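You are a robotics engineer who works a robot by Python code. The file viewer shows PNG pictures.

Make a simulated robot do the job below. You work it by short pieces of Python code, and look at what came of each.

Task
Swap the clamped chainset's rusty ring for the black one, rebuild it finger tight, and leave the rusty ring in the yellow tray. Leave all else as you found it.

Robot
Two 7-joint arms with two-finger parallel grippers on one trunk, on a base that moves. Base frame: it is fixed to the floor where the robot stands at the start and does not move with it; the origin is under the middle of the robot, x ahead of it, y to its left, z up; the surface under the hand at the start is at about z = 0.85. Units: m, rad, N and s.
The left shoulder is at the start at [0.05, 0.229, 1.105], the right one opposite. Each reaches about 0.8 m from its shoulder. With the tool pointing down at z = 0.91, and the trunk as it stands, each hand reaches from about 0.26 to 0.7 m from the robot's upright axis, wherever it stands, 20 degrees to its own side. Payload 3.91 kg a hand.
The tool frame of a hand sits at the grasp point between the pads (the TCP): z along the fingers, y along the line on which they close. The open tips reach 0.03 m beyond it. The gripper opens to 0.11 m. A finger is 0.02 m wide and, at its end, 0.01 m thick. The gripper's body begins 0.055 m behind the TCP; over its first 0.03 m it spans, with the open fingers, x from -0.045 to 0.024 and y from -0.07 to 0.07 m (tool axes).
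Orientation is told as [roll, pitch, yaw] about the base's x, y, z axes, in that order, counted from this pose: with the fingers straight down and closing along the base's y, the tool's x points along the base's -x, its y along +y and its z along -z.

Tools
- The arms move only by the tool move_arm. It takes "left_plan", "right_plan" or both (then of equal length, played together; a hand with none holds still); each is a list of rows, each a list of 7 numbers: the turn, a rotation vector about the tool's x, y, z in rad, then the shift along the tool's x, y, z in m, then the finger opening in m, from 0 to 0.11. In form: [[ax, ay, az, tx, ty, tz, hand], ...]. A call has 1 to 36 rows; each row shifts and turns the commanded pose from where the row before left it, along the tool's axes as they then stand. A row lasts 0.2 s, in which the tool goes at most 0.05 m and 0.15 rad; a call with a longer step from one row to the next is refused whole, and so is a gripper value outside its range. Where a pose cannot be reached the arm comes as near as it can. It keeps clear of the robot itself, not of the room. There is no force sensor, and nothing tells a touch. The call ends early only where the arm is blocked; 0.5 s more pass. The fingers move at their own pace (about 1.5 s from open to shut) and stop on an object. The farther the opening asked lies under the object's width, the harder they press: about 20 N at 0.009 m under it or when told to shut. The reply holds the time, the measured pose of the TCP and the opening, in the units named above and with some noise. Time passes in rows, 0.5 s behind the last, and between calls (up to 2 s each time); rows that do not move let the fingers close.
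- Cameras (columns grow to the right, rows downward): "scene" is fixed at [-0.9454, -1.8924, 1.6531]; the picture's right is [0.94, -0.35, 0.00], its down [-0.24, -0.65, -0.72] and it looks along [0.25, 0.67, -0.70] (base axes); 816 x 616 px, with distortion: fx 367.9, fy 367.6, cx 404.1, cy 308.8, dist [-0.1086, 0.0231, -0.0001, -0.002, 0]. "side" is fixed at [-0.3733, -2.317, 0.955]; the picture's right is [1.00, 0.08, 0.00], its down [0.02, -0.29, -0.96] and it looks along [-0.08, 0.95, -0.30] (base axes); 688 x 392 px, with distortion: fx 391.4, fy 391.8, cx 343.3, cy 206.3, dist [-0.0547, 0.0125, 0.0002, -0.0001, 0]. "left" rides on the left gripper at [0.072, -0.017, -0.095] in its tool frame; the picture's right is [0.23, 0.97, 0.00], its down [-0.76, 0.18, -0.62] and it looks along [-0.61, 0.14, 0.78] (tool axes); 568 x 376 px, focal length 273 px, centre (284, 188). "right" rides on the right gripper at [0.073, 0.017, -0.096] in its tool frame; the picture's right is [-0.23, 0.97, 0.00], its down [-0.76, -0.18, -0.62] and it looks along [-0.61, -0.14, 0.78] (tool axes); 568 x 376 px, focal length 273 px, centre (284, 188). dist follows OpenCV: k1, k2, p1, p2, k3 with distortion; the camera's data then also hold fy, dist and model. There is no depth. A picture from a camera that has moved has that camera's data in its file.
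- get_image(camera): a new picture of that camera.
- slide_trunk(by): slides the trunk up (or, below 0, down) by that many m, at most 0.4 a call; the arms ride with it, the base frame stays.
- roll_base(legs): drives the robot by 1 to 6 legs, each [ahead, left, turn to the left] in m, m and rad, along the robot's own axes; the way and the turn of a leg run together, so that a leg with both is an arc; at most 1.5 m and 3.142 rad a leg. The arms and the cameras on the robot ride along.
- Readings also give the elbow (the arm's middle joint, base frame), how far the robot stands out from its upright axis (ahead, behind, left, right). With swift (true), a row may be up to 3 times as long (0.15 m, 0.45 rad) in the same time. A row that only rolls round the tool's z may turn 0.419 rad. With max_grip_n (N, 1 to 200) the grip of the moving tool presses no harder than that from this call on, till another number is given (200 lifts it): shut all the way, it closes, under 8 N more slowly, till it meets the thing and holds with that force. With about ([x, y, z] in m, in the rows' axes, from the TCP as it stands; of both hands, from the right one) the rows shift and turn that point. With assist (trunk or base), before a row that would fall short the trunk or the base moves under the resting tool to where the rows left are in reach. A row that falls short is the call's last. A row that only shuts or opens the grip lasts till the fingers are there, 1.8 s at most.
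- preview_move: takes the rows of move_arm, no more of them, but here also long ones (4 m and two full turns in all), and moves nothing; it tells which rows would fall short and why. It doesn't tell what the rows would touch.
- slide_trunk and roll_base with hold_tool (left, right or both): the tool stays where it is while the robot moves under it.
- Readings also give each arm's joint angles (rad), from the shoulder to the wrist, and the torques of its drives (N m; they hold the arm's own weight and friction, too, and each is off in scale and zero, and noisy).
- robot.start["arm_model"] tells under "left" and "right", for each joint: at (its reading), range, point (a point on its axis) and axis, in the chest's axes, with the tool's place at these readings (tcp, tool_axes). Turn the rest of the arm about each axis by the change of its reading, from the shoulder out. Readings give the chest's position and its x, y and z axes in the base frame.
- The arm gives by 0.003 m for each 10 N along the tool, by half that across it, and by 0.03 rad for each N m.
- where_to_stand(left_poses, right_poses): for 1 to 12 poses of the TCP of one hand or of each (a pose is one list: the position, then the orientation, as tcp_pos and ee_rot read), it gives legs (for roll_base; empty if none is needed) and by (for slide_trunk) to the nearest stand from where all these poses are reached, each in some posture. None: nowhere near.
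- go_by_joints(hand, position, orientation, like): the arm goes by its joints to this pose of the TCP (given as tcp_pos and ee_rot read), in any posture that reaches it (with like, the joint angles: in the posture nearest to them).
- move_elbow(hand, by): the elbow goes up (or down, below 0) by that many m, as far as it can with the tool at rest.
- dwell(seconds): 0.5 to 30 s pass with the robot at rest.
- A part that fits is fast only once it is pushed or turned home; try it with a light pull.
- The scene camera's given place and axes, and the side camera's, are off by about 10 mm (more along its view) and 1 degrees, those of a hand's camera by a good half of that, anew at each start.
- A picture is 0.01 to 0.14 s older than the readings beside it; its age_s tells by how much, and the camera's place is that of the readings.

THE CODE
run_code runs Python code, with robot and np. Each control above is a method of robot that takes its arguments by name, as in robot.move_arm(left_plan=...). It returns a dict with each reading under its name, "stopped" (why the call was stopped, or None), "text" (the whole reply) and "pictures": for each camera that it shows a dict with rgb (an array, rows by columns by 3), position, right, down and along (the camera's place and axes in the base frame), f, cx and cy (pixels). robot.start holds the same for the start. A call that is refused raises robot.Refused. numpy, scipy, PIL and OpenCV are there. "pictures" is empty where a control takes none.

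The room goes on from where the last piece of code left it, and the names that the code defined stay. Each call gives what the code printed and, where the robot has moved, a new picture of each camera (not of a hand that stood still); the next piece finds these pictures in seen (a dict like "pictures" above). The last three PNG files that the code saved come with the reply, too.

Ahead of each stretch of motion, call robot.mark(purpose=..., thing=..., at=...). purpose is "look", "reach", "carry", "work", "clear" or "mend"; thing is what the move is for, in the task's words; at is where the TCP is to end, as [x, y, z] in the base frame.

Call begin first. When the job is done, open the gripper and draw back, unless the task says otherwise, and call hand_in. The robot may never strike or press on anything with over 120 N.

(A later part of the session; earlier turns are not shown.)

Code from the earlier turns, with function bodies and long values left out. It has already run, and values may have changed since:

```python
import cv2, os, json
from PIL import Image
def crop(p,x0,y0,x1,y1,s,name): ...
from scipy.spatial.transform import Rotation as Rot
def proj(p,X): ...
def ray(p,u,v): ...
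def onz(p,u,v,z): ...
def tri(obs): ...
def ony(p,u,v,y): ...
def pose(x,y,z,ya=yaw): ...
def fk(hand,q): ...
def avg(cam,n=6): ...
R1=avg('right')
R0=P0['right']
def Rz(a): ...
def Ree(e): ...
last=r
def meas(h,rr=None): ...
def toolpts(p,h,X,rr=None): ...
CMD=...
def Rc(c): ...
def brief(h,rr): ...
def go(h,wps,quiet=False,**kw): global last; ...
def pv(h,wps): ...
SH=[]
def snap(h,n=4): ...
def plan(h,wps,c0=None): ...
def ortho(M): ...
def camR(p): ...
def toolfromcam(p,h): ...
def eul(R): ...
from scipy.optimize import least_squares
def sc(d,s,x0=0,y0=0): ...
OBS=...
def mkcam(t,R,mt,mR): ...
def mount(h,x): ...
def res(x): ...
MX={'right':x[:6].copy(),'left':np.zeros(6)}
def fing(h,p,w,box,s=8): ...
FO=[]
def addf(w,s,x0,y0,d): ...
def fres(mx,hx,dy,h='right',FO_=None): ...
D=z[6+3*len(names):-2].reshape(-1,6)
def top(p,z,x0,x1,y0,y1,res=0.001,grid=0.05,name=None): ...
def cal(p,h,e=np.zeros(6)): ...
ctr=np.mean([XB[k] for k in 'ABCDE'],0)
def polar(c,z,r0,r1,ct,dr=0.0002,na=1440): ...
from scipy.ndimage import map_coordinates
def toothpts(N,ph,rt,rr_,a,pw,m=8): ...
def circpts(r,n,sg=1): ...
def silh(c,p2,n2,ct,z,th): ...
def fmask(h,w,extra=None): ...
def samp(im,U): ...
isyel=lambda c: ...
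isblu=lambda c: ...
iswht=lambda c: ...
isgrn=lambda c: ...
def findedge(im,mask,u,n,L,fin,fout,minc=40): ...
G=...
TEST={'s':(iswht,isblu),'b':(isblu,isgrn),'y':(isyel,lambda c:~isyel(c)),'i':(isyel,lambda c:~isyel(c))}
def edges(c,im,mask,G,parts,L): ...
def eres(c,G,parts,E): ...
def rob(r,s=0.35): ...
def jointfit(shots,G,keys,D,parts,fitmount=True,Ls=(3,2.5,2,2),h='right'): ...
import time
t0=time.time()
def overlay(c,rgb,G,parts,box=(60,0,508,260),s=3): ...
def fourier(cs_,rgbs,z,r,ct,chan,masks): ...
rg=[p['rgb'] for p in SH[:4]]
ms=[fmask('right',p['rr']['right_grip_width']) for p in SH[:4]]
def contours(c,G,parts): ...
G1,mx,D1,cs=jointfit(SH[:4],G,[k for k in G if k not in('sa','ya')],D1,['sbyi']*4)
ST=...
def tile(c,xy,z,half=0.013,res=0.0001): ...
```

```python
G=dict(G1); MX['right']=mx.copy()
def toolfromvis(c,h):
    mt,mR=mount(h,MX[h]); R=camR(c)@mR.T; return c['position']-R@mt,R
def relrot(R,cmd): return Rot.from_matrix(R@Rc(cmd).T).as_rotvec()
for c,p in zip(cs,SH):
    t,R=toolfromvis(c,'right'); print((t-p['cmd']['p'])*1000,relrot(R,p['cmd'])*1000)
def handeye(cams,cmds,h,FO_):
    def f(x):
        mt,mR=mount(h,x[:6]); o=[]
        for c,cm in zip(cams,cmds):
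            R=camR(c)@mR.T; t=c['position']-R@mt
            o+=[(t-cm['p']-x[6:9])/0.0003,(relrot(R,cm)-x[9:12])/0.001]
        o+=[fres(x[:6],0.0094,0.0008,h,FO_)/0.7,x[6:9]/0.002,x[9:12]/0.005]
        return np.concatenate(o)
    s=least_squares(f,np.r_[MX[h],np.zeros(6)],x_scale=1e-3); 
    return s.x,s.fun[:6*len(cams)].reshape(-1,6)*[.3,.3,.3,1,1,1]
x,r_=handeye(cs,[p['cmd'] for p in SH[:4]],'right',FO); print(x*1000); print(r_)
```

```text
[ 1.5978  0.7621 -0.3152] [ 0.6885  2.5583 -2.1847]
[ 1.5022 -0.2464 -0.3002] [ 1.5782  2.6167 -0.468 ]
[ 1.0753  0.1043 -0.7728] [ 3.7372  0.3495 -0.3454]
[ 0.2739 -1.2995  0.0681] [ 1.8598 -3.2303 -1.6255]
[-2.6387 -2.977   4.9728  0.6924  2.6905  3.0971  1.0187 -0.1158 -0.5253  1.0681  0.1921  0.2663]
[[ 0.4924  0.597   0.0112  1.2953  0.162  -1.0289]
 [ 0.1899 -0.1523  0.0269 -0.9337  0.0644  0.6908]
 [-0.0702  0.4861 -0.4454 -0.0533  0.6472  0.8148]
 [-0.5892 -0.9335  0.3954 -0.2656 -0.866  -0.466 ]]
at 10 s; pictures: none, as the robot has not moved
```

```python
MX['right']=x[:6].copy()
TIP=np.array([0,0,0.03])
def locate(p,parts='sbyi',G_=None,Ls=(3,2.5,2),xmask=None,pr=0.002,pp=0.002,init=None):
    G_=G_ or G; h=p['h']; cm=p['cmd']; im=p['rgb'].astype(np.float32); m=fmask(h,p['rr'][h+'_grip_width'])
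    if xmask is not None: m=m|xmask
    t0=toolfromcam(p,h)[0] if init is None else init; R0_=toolfromcam(p,h)[1]; R0_=Rot.from_rotvec(0.5*relrot(R0_,cm)).as_matrix()@Rc(cm)
    mt,mR=mount(h,MX[h]); cam=lambda e:mkcam(t0+e[:3],Rot.from_rotvec(e[3:]).as_matrix()@R0_,mt,mR)
    e=np.zeros(6)
    for L in Ls:
        E=edges(cam(e),im,m,G_,parts,L)
        s=least_squares(lambda x:np.r_[rob(eres(cam(x*1e-3),G_,parts,E))*0.7,x[:3]*1e-3/pp,x[3:]*1e-3/pr],e*1e3,max_nfev=15); e=s.x*1e-3
    c=cam(e); c['rgb']=p['rgb']; c['t']=t0+e[:3]; c['R']=Rot.from_rotvec(e[3:]).as_matrix()@R0_; c['tip']=c['t']+c['R']@TIP
    c['n']=[int(ok.sum()) for _,ok in E]; c['med']=float(np.median(np.abs(eres(c,G_,parts,E)))); c['rot']=relrot(c['R'],cm)
    c['off']=c['tip']-(cm['p']+Rc(cm)@TIP); p['c']=c
    return c
def rep(c,xy=None):
    s='tip %s off %s rot %s n %s med %.2f'%(c['tip'],(c['off']*1000).round(2),(c['rot']*1000).round(1),c['n'],c['med'])
    if xy is not None: s+=' err %s'%((c['tip'][:2]-xy)*1000).round(2)
    print(s)
for p in SH[:4]: rep(locate(p))
Y0=0.1157; S60=np.pi/3
OFF=np.array([0.0006,-0.0008,-0.0002])
robot.mark(purpose="reach",thing="first nut on the chainset",at=[*ST['A'],0.9435])
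go('right',[dict(p=np.r_[ST['A'],0.958]-OFF,yaw=Y0-4*S60,w=0.024,v=0.012),dict(p=np.r_[ST['A'],0.9437]-OFF,v=0.006)])
p=snap('right'); c=locate(p); rep(c,ST['A'])
Image.fromarray(overlay(c,p['rgb'],G,'sbyi',box=(150,40,430,240),s=4)).save('a.png')
```

```text
tip [0.5865 0.2356 0.9995] off [ 1.54  0.63 -0.49] rot [ 1.7  0.8 -1.2] n [204, 56, 139, 52] med 0.06
tip [0.5612 0.2497 0.9745] off [ 1.21 -0.29 -0.51] rot [0.4 0.3 1.1] n [195, 42, 177, 76] med 0.09
tip [0.5509 0.2504 0.959 ] off [ 0.9   0.39 -0.98] rot [1.2 0.5 1.1] n [208, 38, 194, 82] med 0.11
tip [0.5454 0.249  0.9449] off [ 0.44 -1.04 -0.15] rot [ 1.2 -0.8 -0.4] n [240, 70, 179, 67] med 0.13
right t=11.3 p=[0.5365, 0.2437, 0.9448] rot=[-0.003, 0.003, 2.208] w=0.0238 q=[2.143, -0.298, -2.0, 1.471, -0.895, 1.114, 2.536] tq=[11.09, 4.19, 3.79, -3.74, -0.06, 0.05, -0.02] stop=None
tip [0.5369 0.2434 0.9135] off [ 0.58 -0.51 -0.44] rot [ 0.1 -0.7 -3.9] n [209, 45, 146, 46] med 0.14 err [-0.02  0.29]
at 11 s; pictures: scene, right, side, a.png
```

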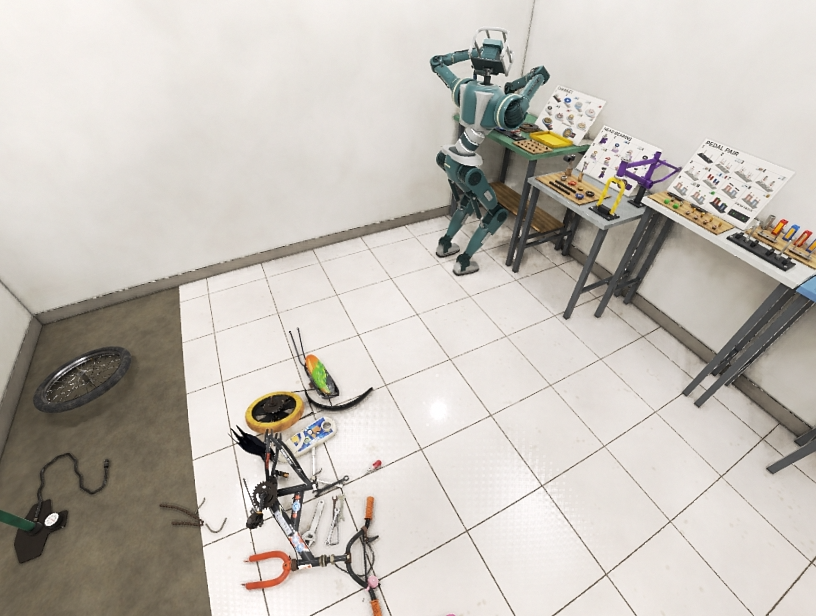

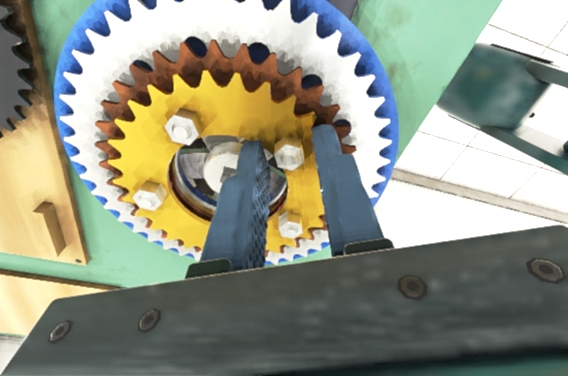

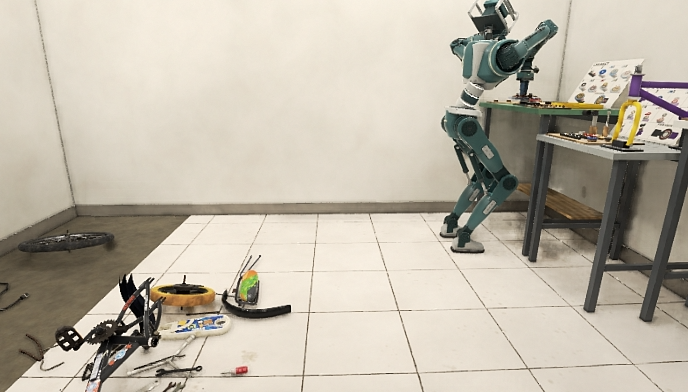

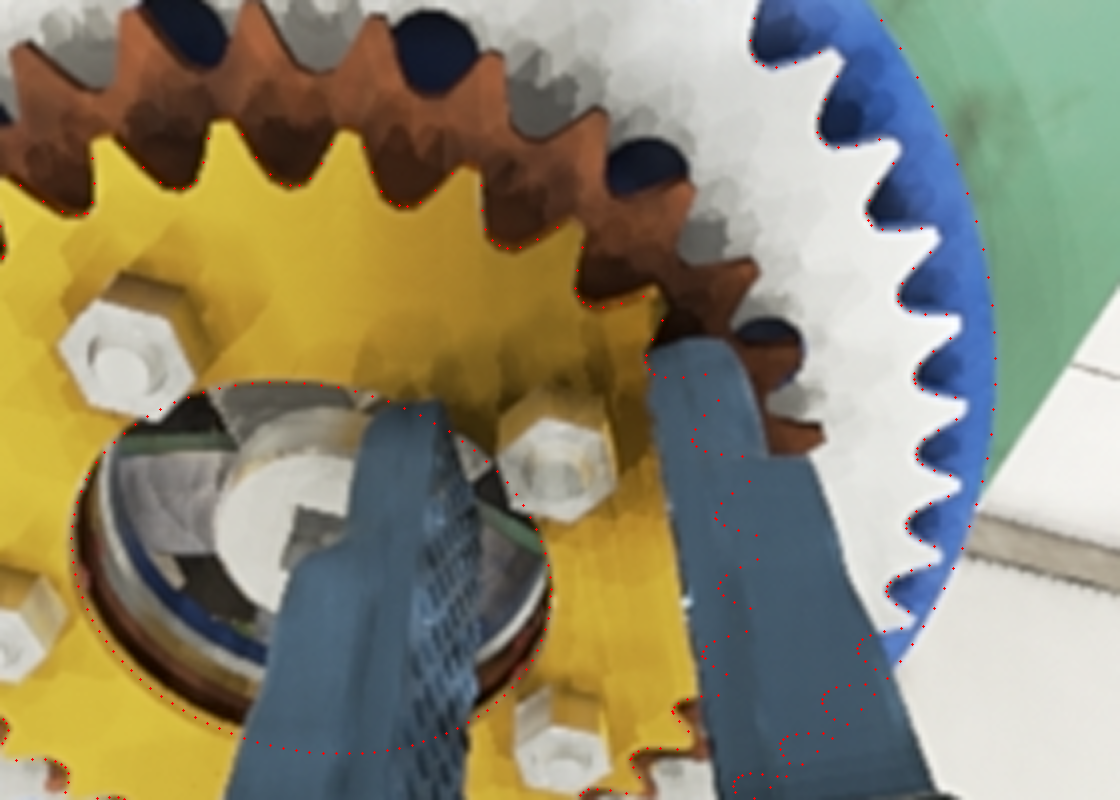

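```python
robot.mark(purpose="work",thing="first nut: unscrew",at=[*ST['A'],0.945])
go('right',[dict(w=0.003)])
p=snap('right'); c=locate(p); rep(c,ST['A']); crop(p,230,100,350,200,6,'a.png')
go('right',[dict(yaw=Y0-3.7*S60,n=2),dict(yaw=Y0-2*S60,p=CMD['right']['p']+[0,0,0.0004])])
p=snap('right'); c=locate(p); rep(c,ST['A']); crop(p,230,100,350,200,6,'b.png')
```

```text
right t=12.1 p=[0.5367, 0.2438, 0.9448] rot=[-0.003, 0.003, 2.208] w=0.0121 q=[2.143, -0.298, -2.0, 1.471, -0.895, 1.114, 2.534] tq=[11.56, 3.47, 3.87, -4.03, -0.01, 0.23, 0.03] stop=None
tip [0.537  0.2435 0.9134] off [ 0.69 -0.38 -0.47] rot [ 0.6 -0.8 -3.9] n [225, 49, 140, 38] med 0.16 err [0.09 0.42]
right t=14.2 p=[0.5379, 0.2415, 0.9445] rot=[0.001, 0.0, -1.973] w=0.0121 q=[1.899, -0.218, -1.778, 1.473, -1.216, 1.339, 0.565] tq=[10.98, 1.71, 5.88, -3.21, -0.01, -0.53, -0.03] stop=None
tip [0.537  0.2432 0.9138] off [ 0.68 -0.75 -0.46] rot [-0.9 -6.1 -0.5] n [163, 25, 113, 57] med 0.12 err [0.08 0.05]
at 14 s; pictures: scene, right, side, a.png, b.png
```

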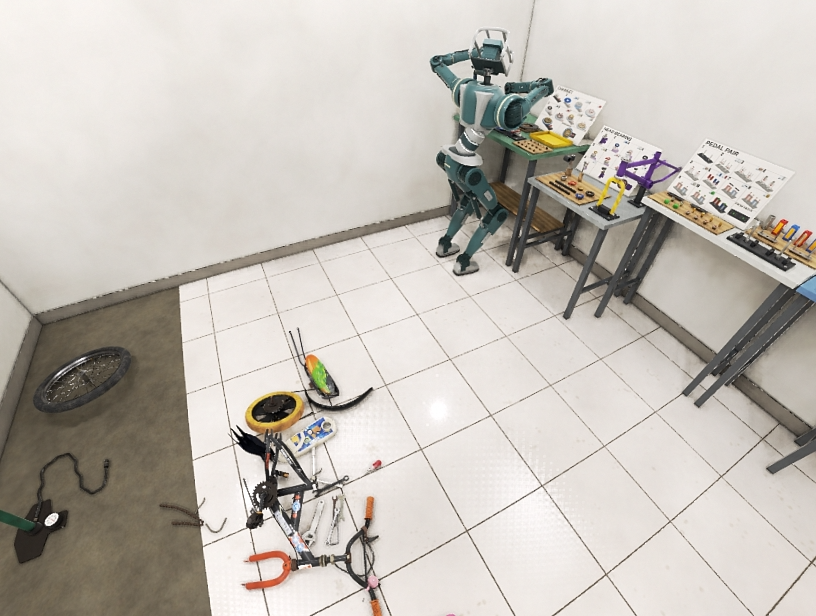

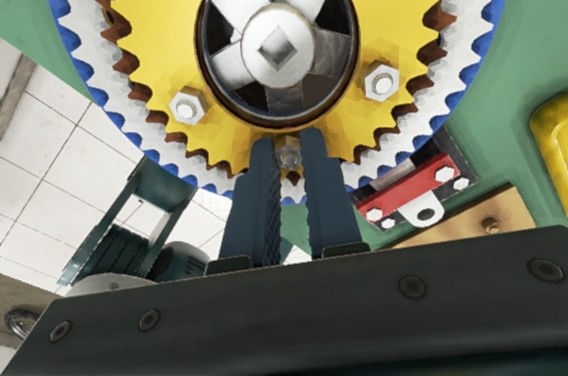

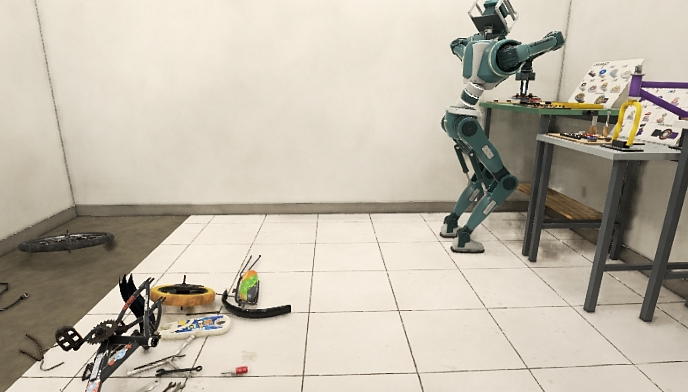

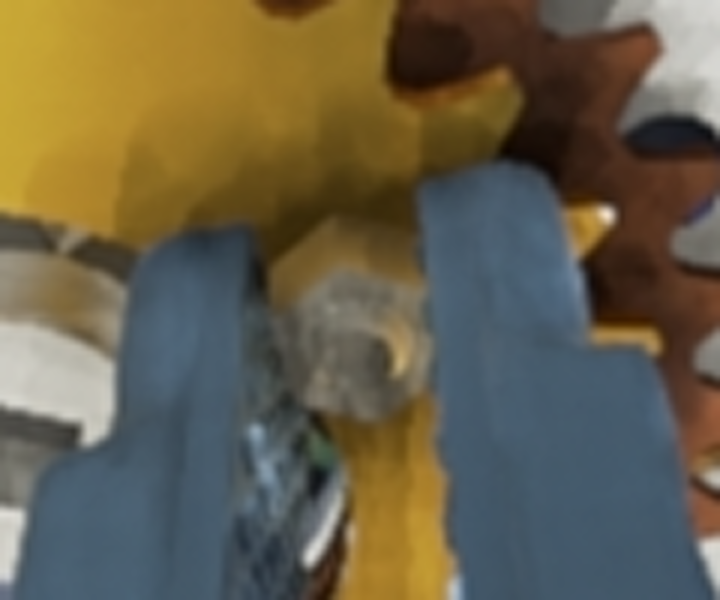

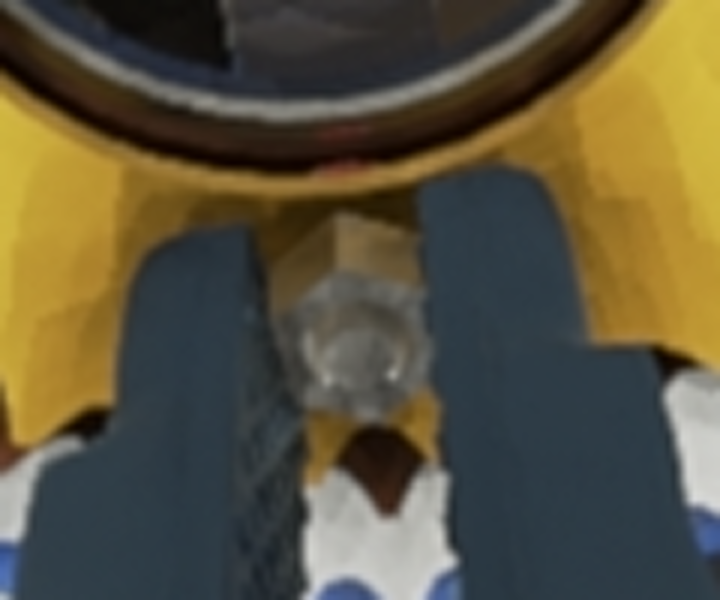

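```python
go('right',[dict(yaw=Y0+S60,p=CMD['right']['p']+[0,0,0.0006])]); print(last['text'])
p=snap('right'); c=locate(p); rep(c,ST['A']); crop(p,230,100,350,200,6,'a.png')
```

```text
right t=16.1 p=[0.5381, 0.2443, 0.9438] rot=[-0.005, -0.005, 1.161] w=0.0121 q=[1.712, -0.197, -1.606, 1.471, -1.433, 1.524, -2.52] tq=[11.88, -0.4, 6.51, -1.39, 0.58, 0.24, -0.04] stop=None
clock: 16.1
left_tcp_pos: [0.4393, 0.4539, 1.1147]
left_ee_rot: [-0.001, 0.002, 0.117]
left_grip_width: 0.1101
left_joint angles: [0.436, 1.957, 0.105, 2.136, 2.187, -1.819, 0.578]
left_joint torques: [3.68, 10.13, 4.95, -2.03, 0.04, -0.03, 0.03]
left_elbow: [0.1751, 0.5666, 1.2209]
right_tcp_pos: [0.5381, 0.2443, 0.9438]
right_ee_rot: [-0.005, -0.005, 1.161]
right_grip_width: 0.0121
right_joint angles: [1.712, -0.197, -1.606, 1.471, -1.433, 1.524, -2.52]
right_joint torques: [11.88, -0.4, 6.51, -1.39, 0.58, 0.24, -0.04]
right_elbow: [0.5779, -0.0526, 1.1456]
right joints allow a turn about the tool's z of: [5.76, -0.349]
trunk travel left (down, up): [-0.325, 0.178]
robot x, y, heading: [0.2188, 0.0524, 0.12]
stands out: [0.404, 0.295, 0.588, 0.295]
chest position: [0.2174, 0.0521, 1.1041]
chest axes: [[0.9929, 0.1187, -0.0003], [-0.1187, 0.9929, -0.0001], [0.0003, 0.0002, 1.0]]
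tip [0.5372 0.2434 0.9143] off [ 0.85 -0.46 -0.58] rot [  4.3  -4.1 -11.6] n [257, 65, 144, 0] med 0.13 err [0.25 0.34]
at 16 s; pictures: scene, right, side, a.png
```

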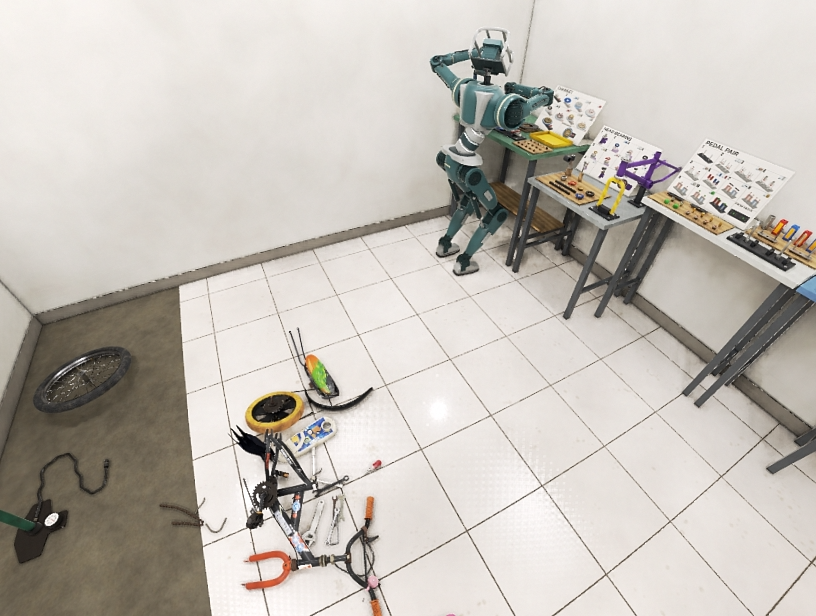

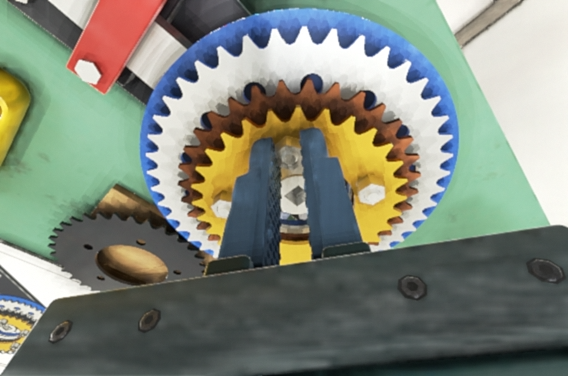

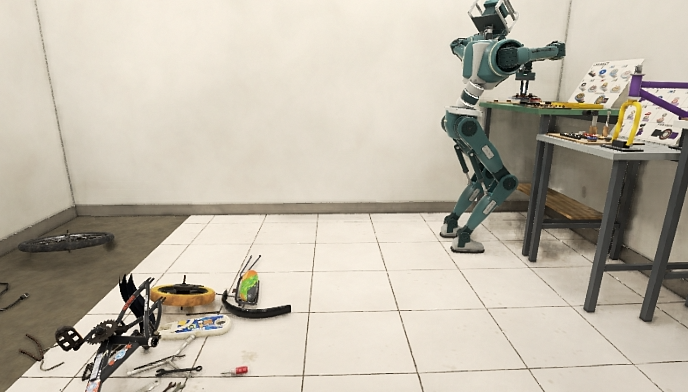

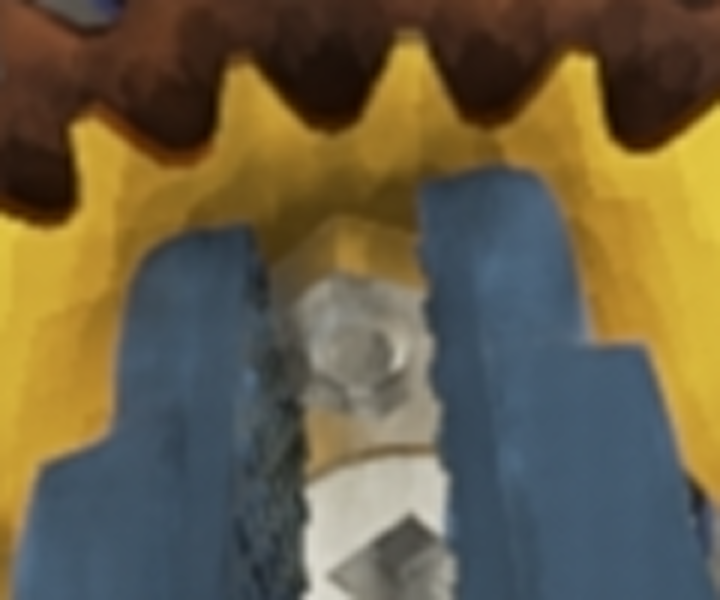

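```python
go('right',[dict(p=CMD['right']['p']+[0,0,0.0018],n=2)])
p=snap('right'); c=locate(p); rep(c,ST['A']); crop(p,230,100,350,200,6,'a.png')
```

```text
right t=16.8 p=[0.5382, 0.2443, 0.9438] rot=[-0.004, -0.005, 1.164] w=0.0121 q=[1.712, -0.195, -1.604, 1.473, -1.433, 1.524, -2.525] tq=[13.54, 1.29, 7.64, -1.17, 0.5, 0.27, 0.01] stop=None
tip [0.5372 0.2434 0.9143] off [ 0.85 -0.46 -2.37] rot [ 2.7 -4.2 -3. ] n [256, 67, 146, 0] med 0.12 err [0.25 0.34]
at 17 s; pictures: scene, side, a.png
```

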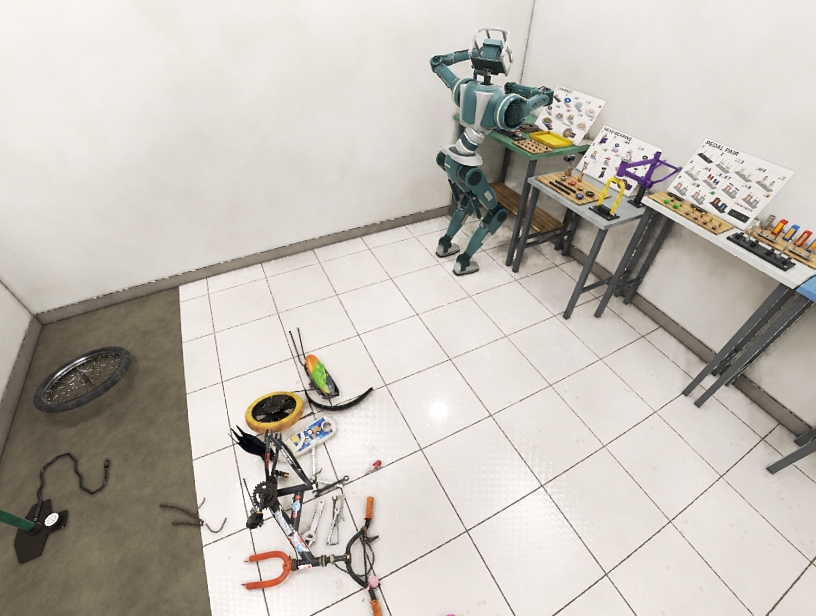

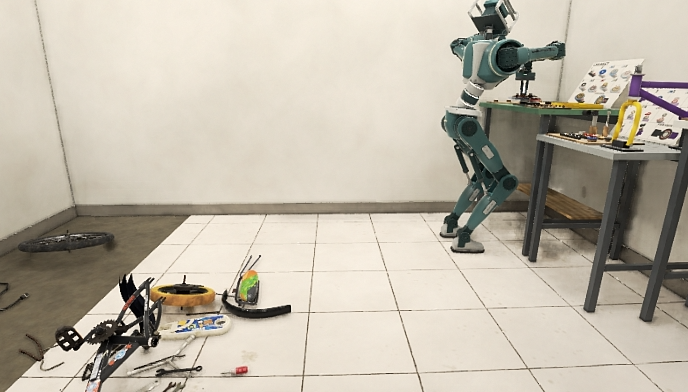

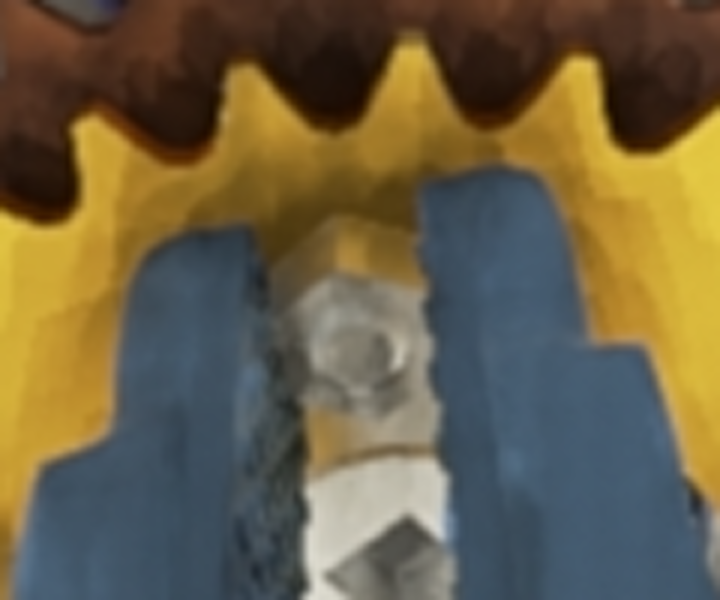

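```python
YA,YB=Y0-4*S60,Y0+S60
def hold(n=1): return dict(n=n)
def stroke_off(k,z0,rise=0.0027,ya=YA,yb=YB,off=None):
    xy=ST[k]-OFF[:2]
    go('right',[dict(w=0.021),dict(yaw=ya,p=np.r_[xy,z0]),hold(2),dict(w=0.003),dict(yaw=yb,p=np.r_[xy,z0+rise]),hold(1)])
    p=snap('right'); c=locate(p); rep(c,ST[k]); return p,c
OFF=np.array([0.0007,-0.0005,-0.0005])
p,c=stroke_off('A',0.9447); crop(p,230,100,350,200,6,'a.png')
```

```text
right t=23.7 p=[0.5381, 0.243, 0.9439] rot=[0.002, -0.004, 1.162] w=0.0121 q=[1.7, -0.194, -1.597, 1.471, -1.442, 1.529, -2.52] tq=[12.68, 0.63, 7.03, -0.88, 0.34, 0.16, -0.02] stop=None
tip [0.5372 0.2435 0.9151] off [ 0.96 -0.09 -2.33] rot [  6.2   1.3 -12. ] n [259, 65, 145, 0] med 0.13 err [0.26 0.41]
at 24 s; pictures: scene, side, a.png
```

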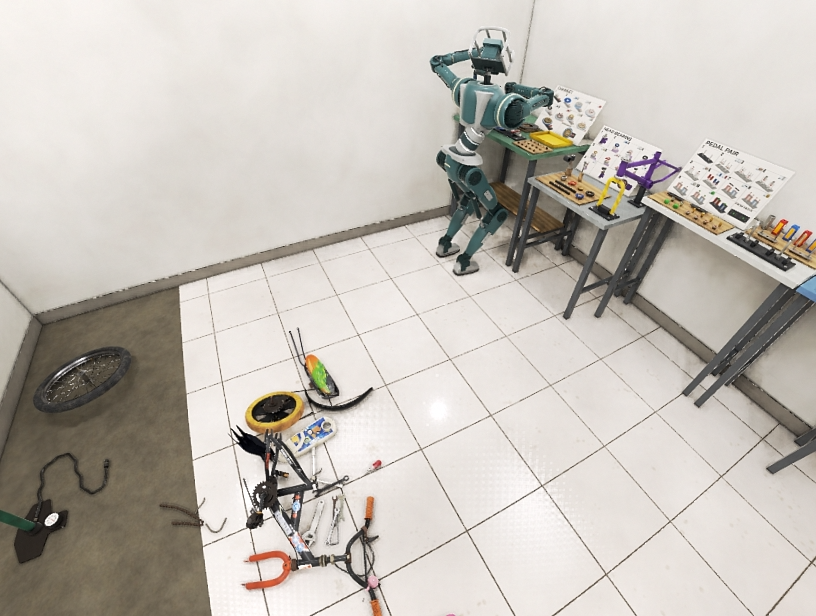

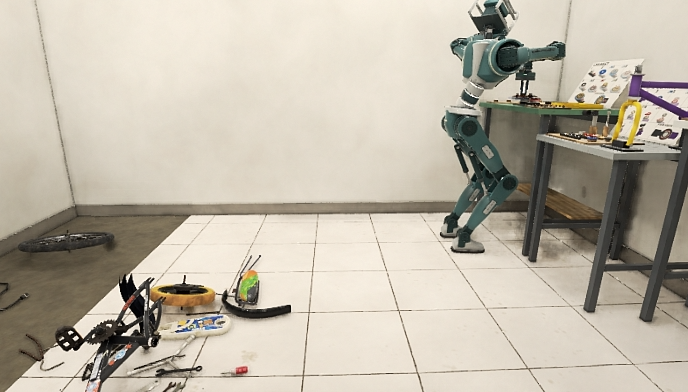

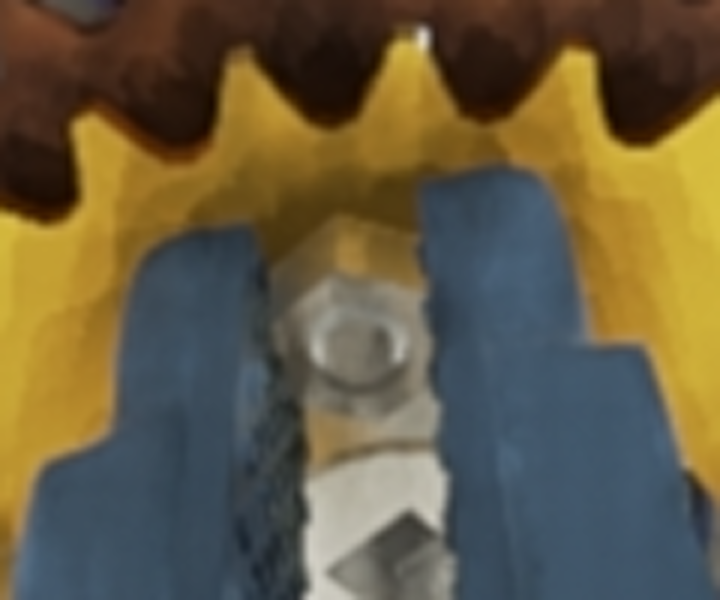

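```python
z0=0.9447; ims=[]
def cr(p,box=(230,100,350,200),s=5):
    x0,y0,x1,y1=box; return cv2.resize(p['rgb'][y0:y1,x0:x1],None,fx=s,fy=s,interpolation=cv2.INTER_CUBIC)
for i in range(3):
    z0+=0.00083
    p,c=stroke_off('A',z0); ims.append(cr(p,s=4))
    if c['off'][2]>-0.0014: print('free after stroke',i+3); break
Image.fromarray(np.hstack(ims)).save('a.png')
```

```text
right t=30.8 p=[0.538, 0.2431, 0.9444] rot=[-0.004, 0.002, 1.162] w=0.0121 q=[1.707, -0.197, -1.599, 1.47, -1.436, 1.531, -2.524] tq=[14.47, 1.11, 8.77, -1.46, 0.42, 0.32, 0.06] stop=None
tip [0.5372 0.2434 0.9155] off [ 0.95 -0.16 -2.74] rot [ 1.4 -3.  -8.2] n [259, 65, 145, 0] med 0.13 err [0.25 0.34]
right t=37.8 p=[0.5394, 0.2448, 0.9478] rot=[-0.002, -0.007, 1.17] w=0.0121 q=[1.696, -0.194, -1.585, 1.473, -1.45, 1.541, -2.527] tq=[14.13, 0.33, 7.62, -1.59, 0.23, 0.43, 0.05] stop=None
tip [0.5372 0.2434 0.9168] off [ 0.94 -0.16 -2.24] rot [ 7.7 -1.7 -2.8] n [259, 68, 146, 0] med 0.13 err [0.24 0.34]
right t=45.0 p=[0.5375, 0.2439, 0.95] rot=[-0.002, -0.002, 1.161] w=0.0121 q=[1.707, -0.197, -1.578, 1.468, -1.44, 1.552, -2.522] tq=[12.38, 0.29, 6.57, -0.91, 0.29, -0.21, 0.07] stop=None
tip [0.5367 0.2433 0.9196] off [ 0.47 -0.26 -0.3 ] rot [  3.3  -2.7 -11.2] n [261, 68, 146, 0] med 0.14 err [-0.23  0.24]
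free after stroke 5
at 45 s; pictures: scene, right, side, a.png
```

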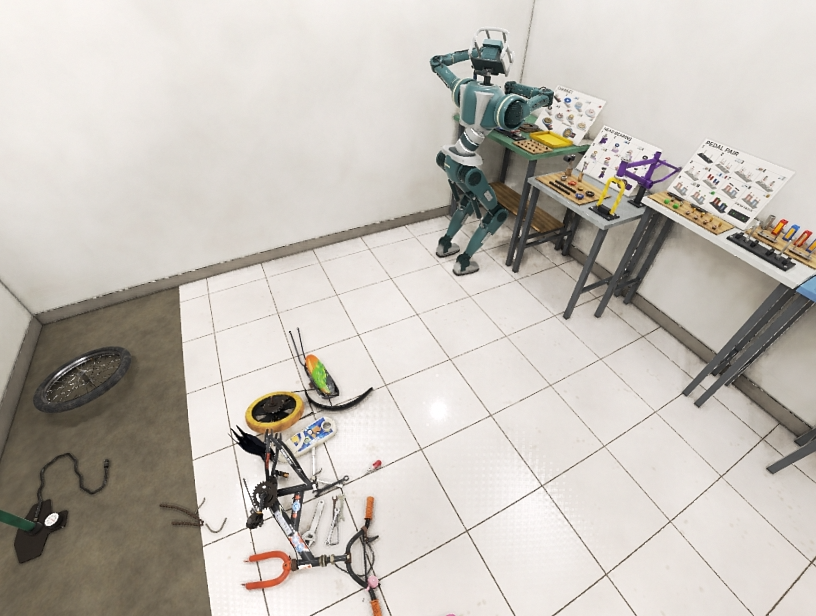

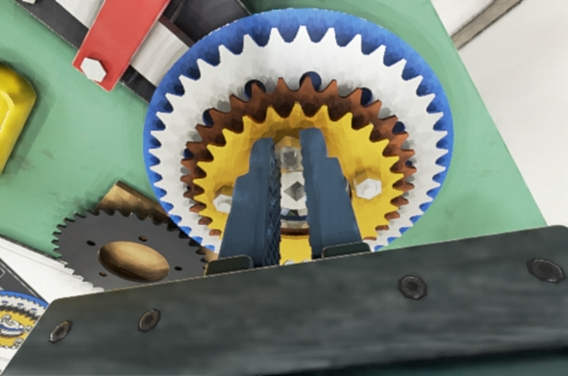

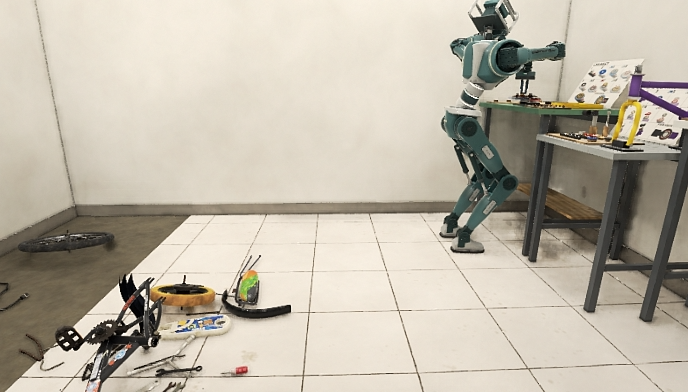

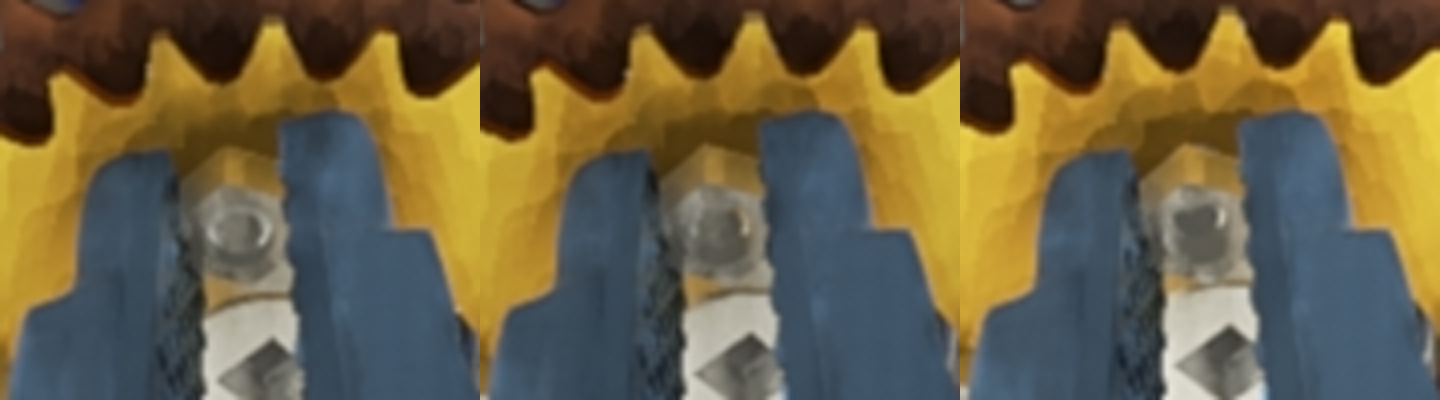

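```python
cR0=cal(R0,'right'); cR1=cal(R1,'right')
top(cR0,0.87,0.47,0.68,-0.15,0.09,res=0.0003,grid=0.02,name='a.png')
top(SH[0]['c'],0.87,0.47,0.68,-0.15,0.09,res=0.0003,grid=0.02,name='b.png')
top(cR1,0.87,0.47,0.68,-0.15,0.09,res=0.0003,grid=0.02,name='c.png');
```

```text
at 45 s; pictures: a.png, b.png, c.png
```

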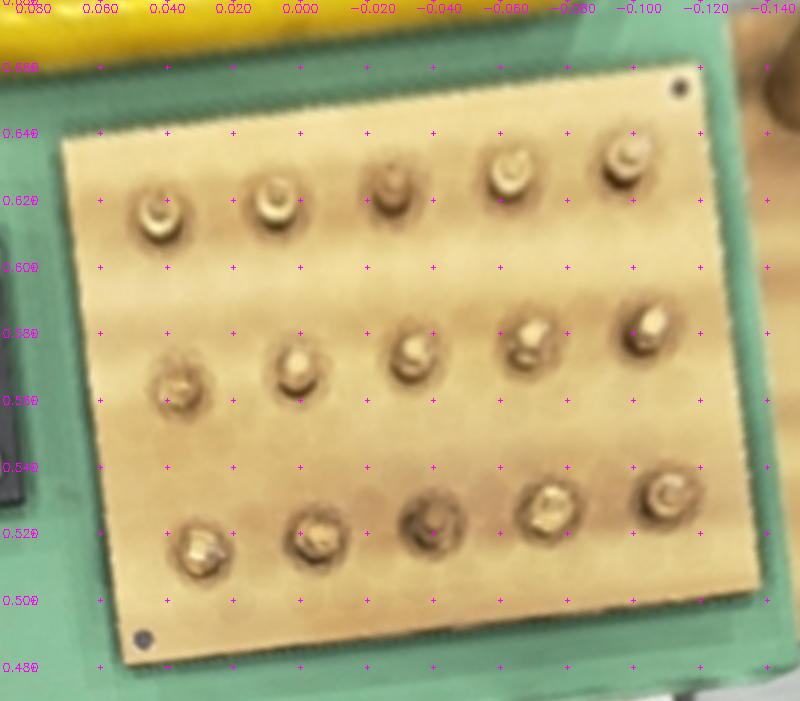

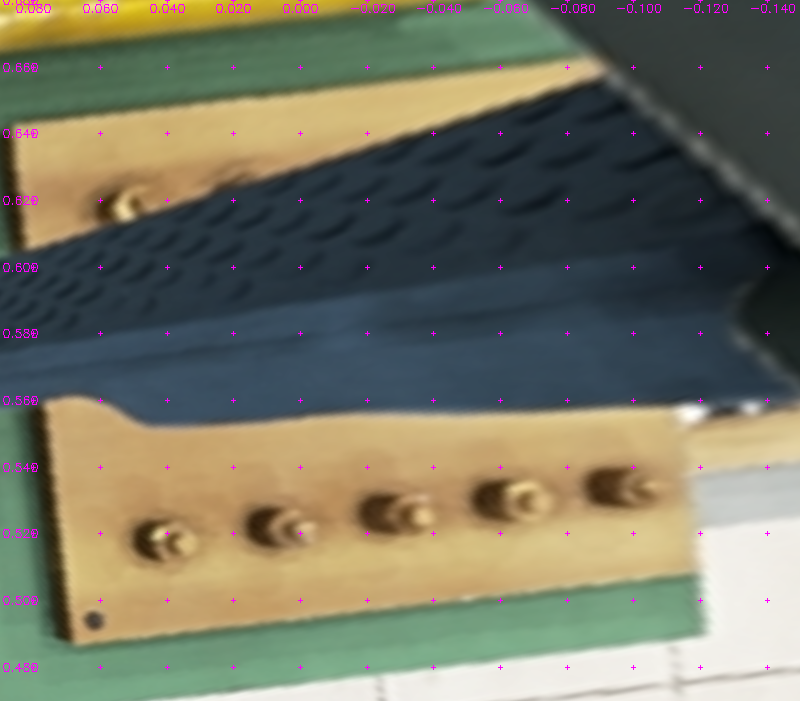

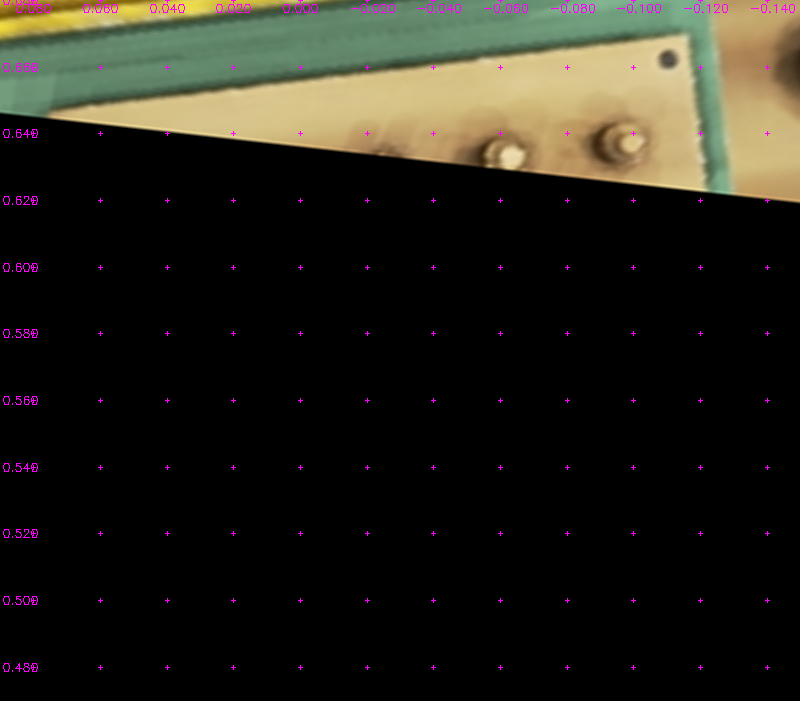

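```python
robot.mark(purpose="carry",thing="first nut to a peg",at=[0.566,0.037,0.897])
p0=CMD['right']['p'].copy()
go('right',[dict(p=p0+[0,0,0.008],v=0.004),dict(p=p0+[0,-0.002,0.022],v=0.014,yaw=1.05),dict(p=[0.555,0.085,0.965],yaw=-0.2),hold(1)])
pa=snap('right'); crop(pa,60,0,508,260,3,'a.png')
go('right',[dict(p=[0.566,0.037,0.928],yaw=Y0-S60),hold(1)])
pb=snap('right'); crop(pb,60,0,508,260,3,'b.png')
```

```text
right t=48.1 p=[0.5562, 0.0851, 0.9666] rot=[-0.002, 0.0, -0.202] w=0.0121 q=[1.813, 0.319, -1.641, 1.979, -1.354, 1.489, -1.176] tq=[13.52, -0.67, 5.91, -2.59, 0.05, 0.04, 0.0] stop=None
right t=49.5 p=[0.5661, 0.0381, 0.928] rot=[0.0, 0.001, -0.932] w=0.0121 q=[1.805, 0.475, -1.759, 2.086, -1.426, 1.4, -0.513] tq=[12.34, -0.42, 5.81, -2.27, -0.12, 0.0, -0.04] stop=None
at 50 s; pictures: scene, right, side, a.png, b.png
```

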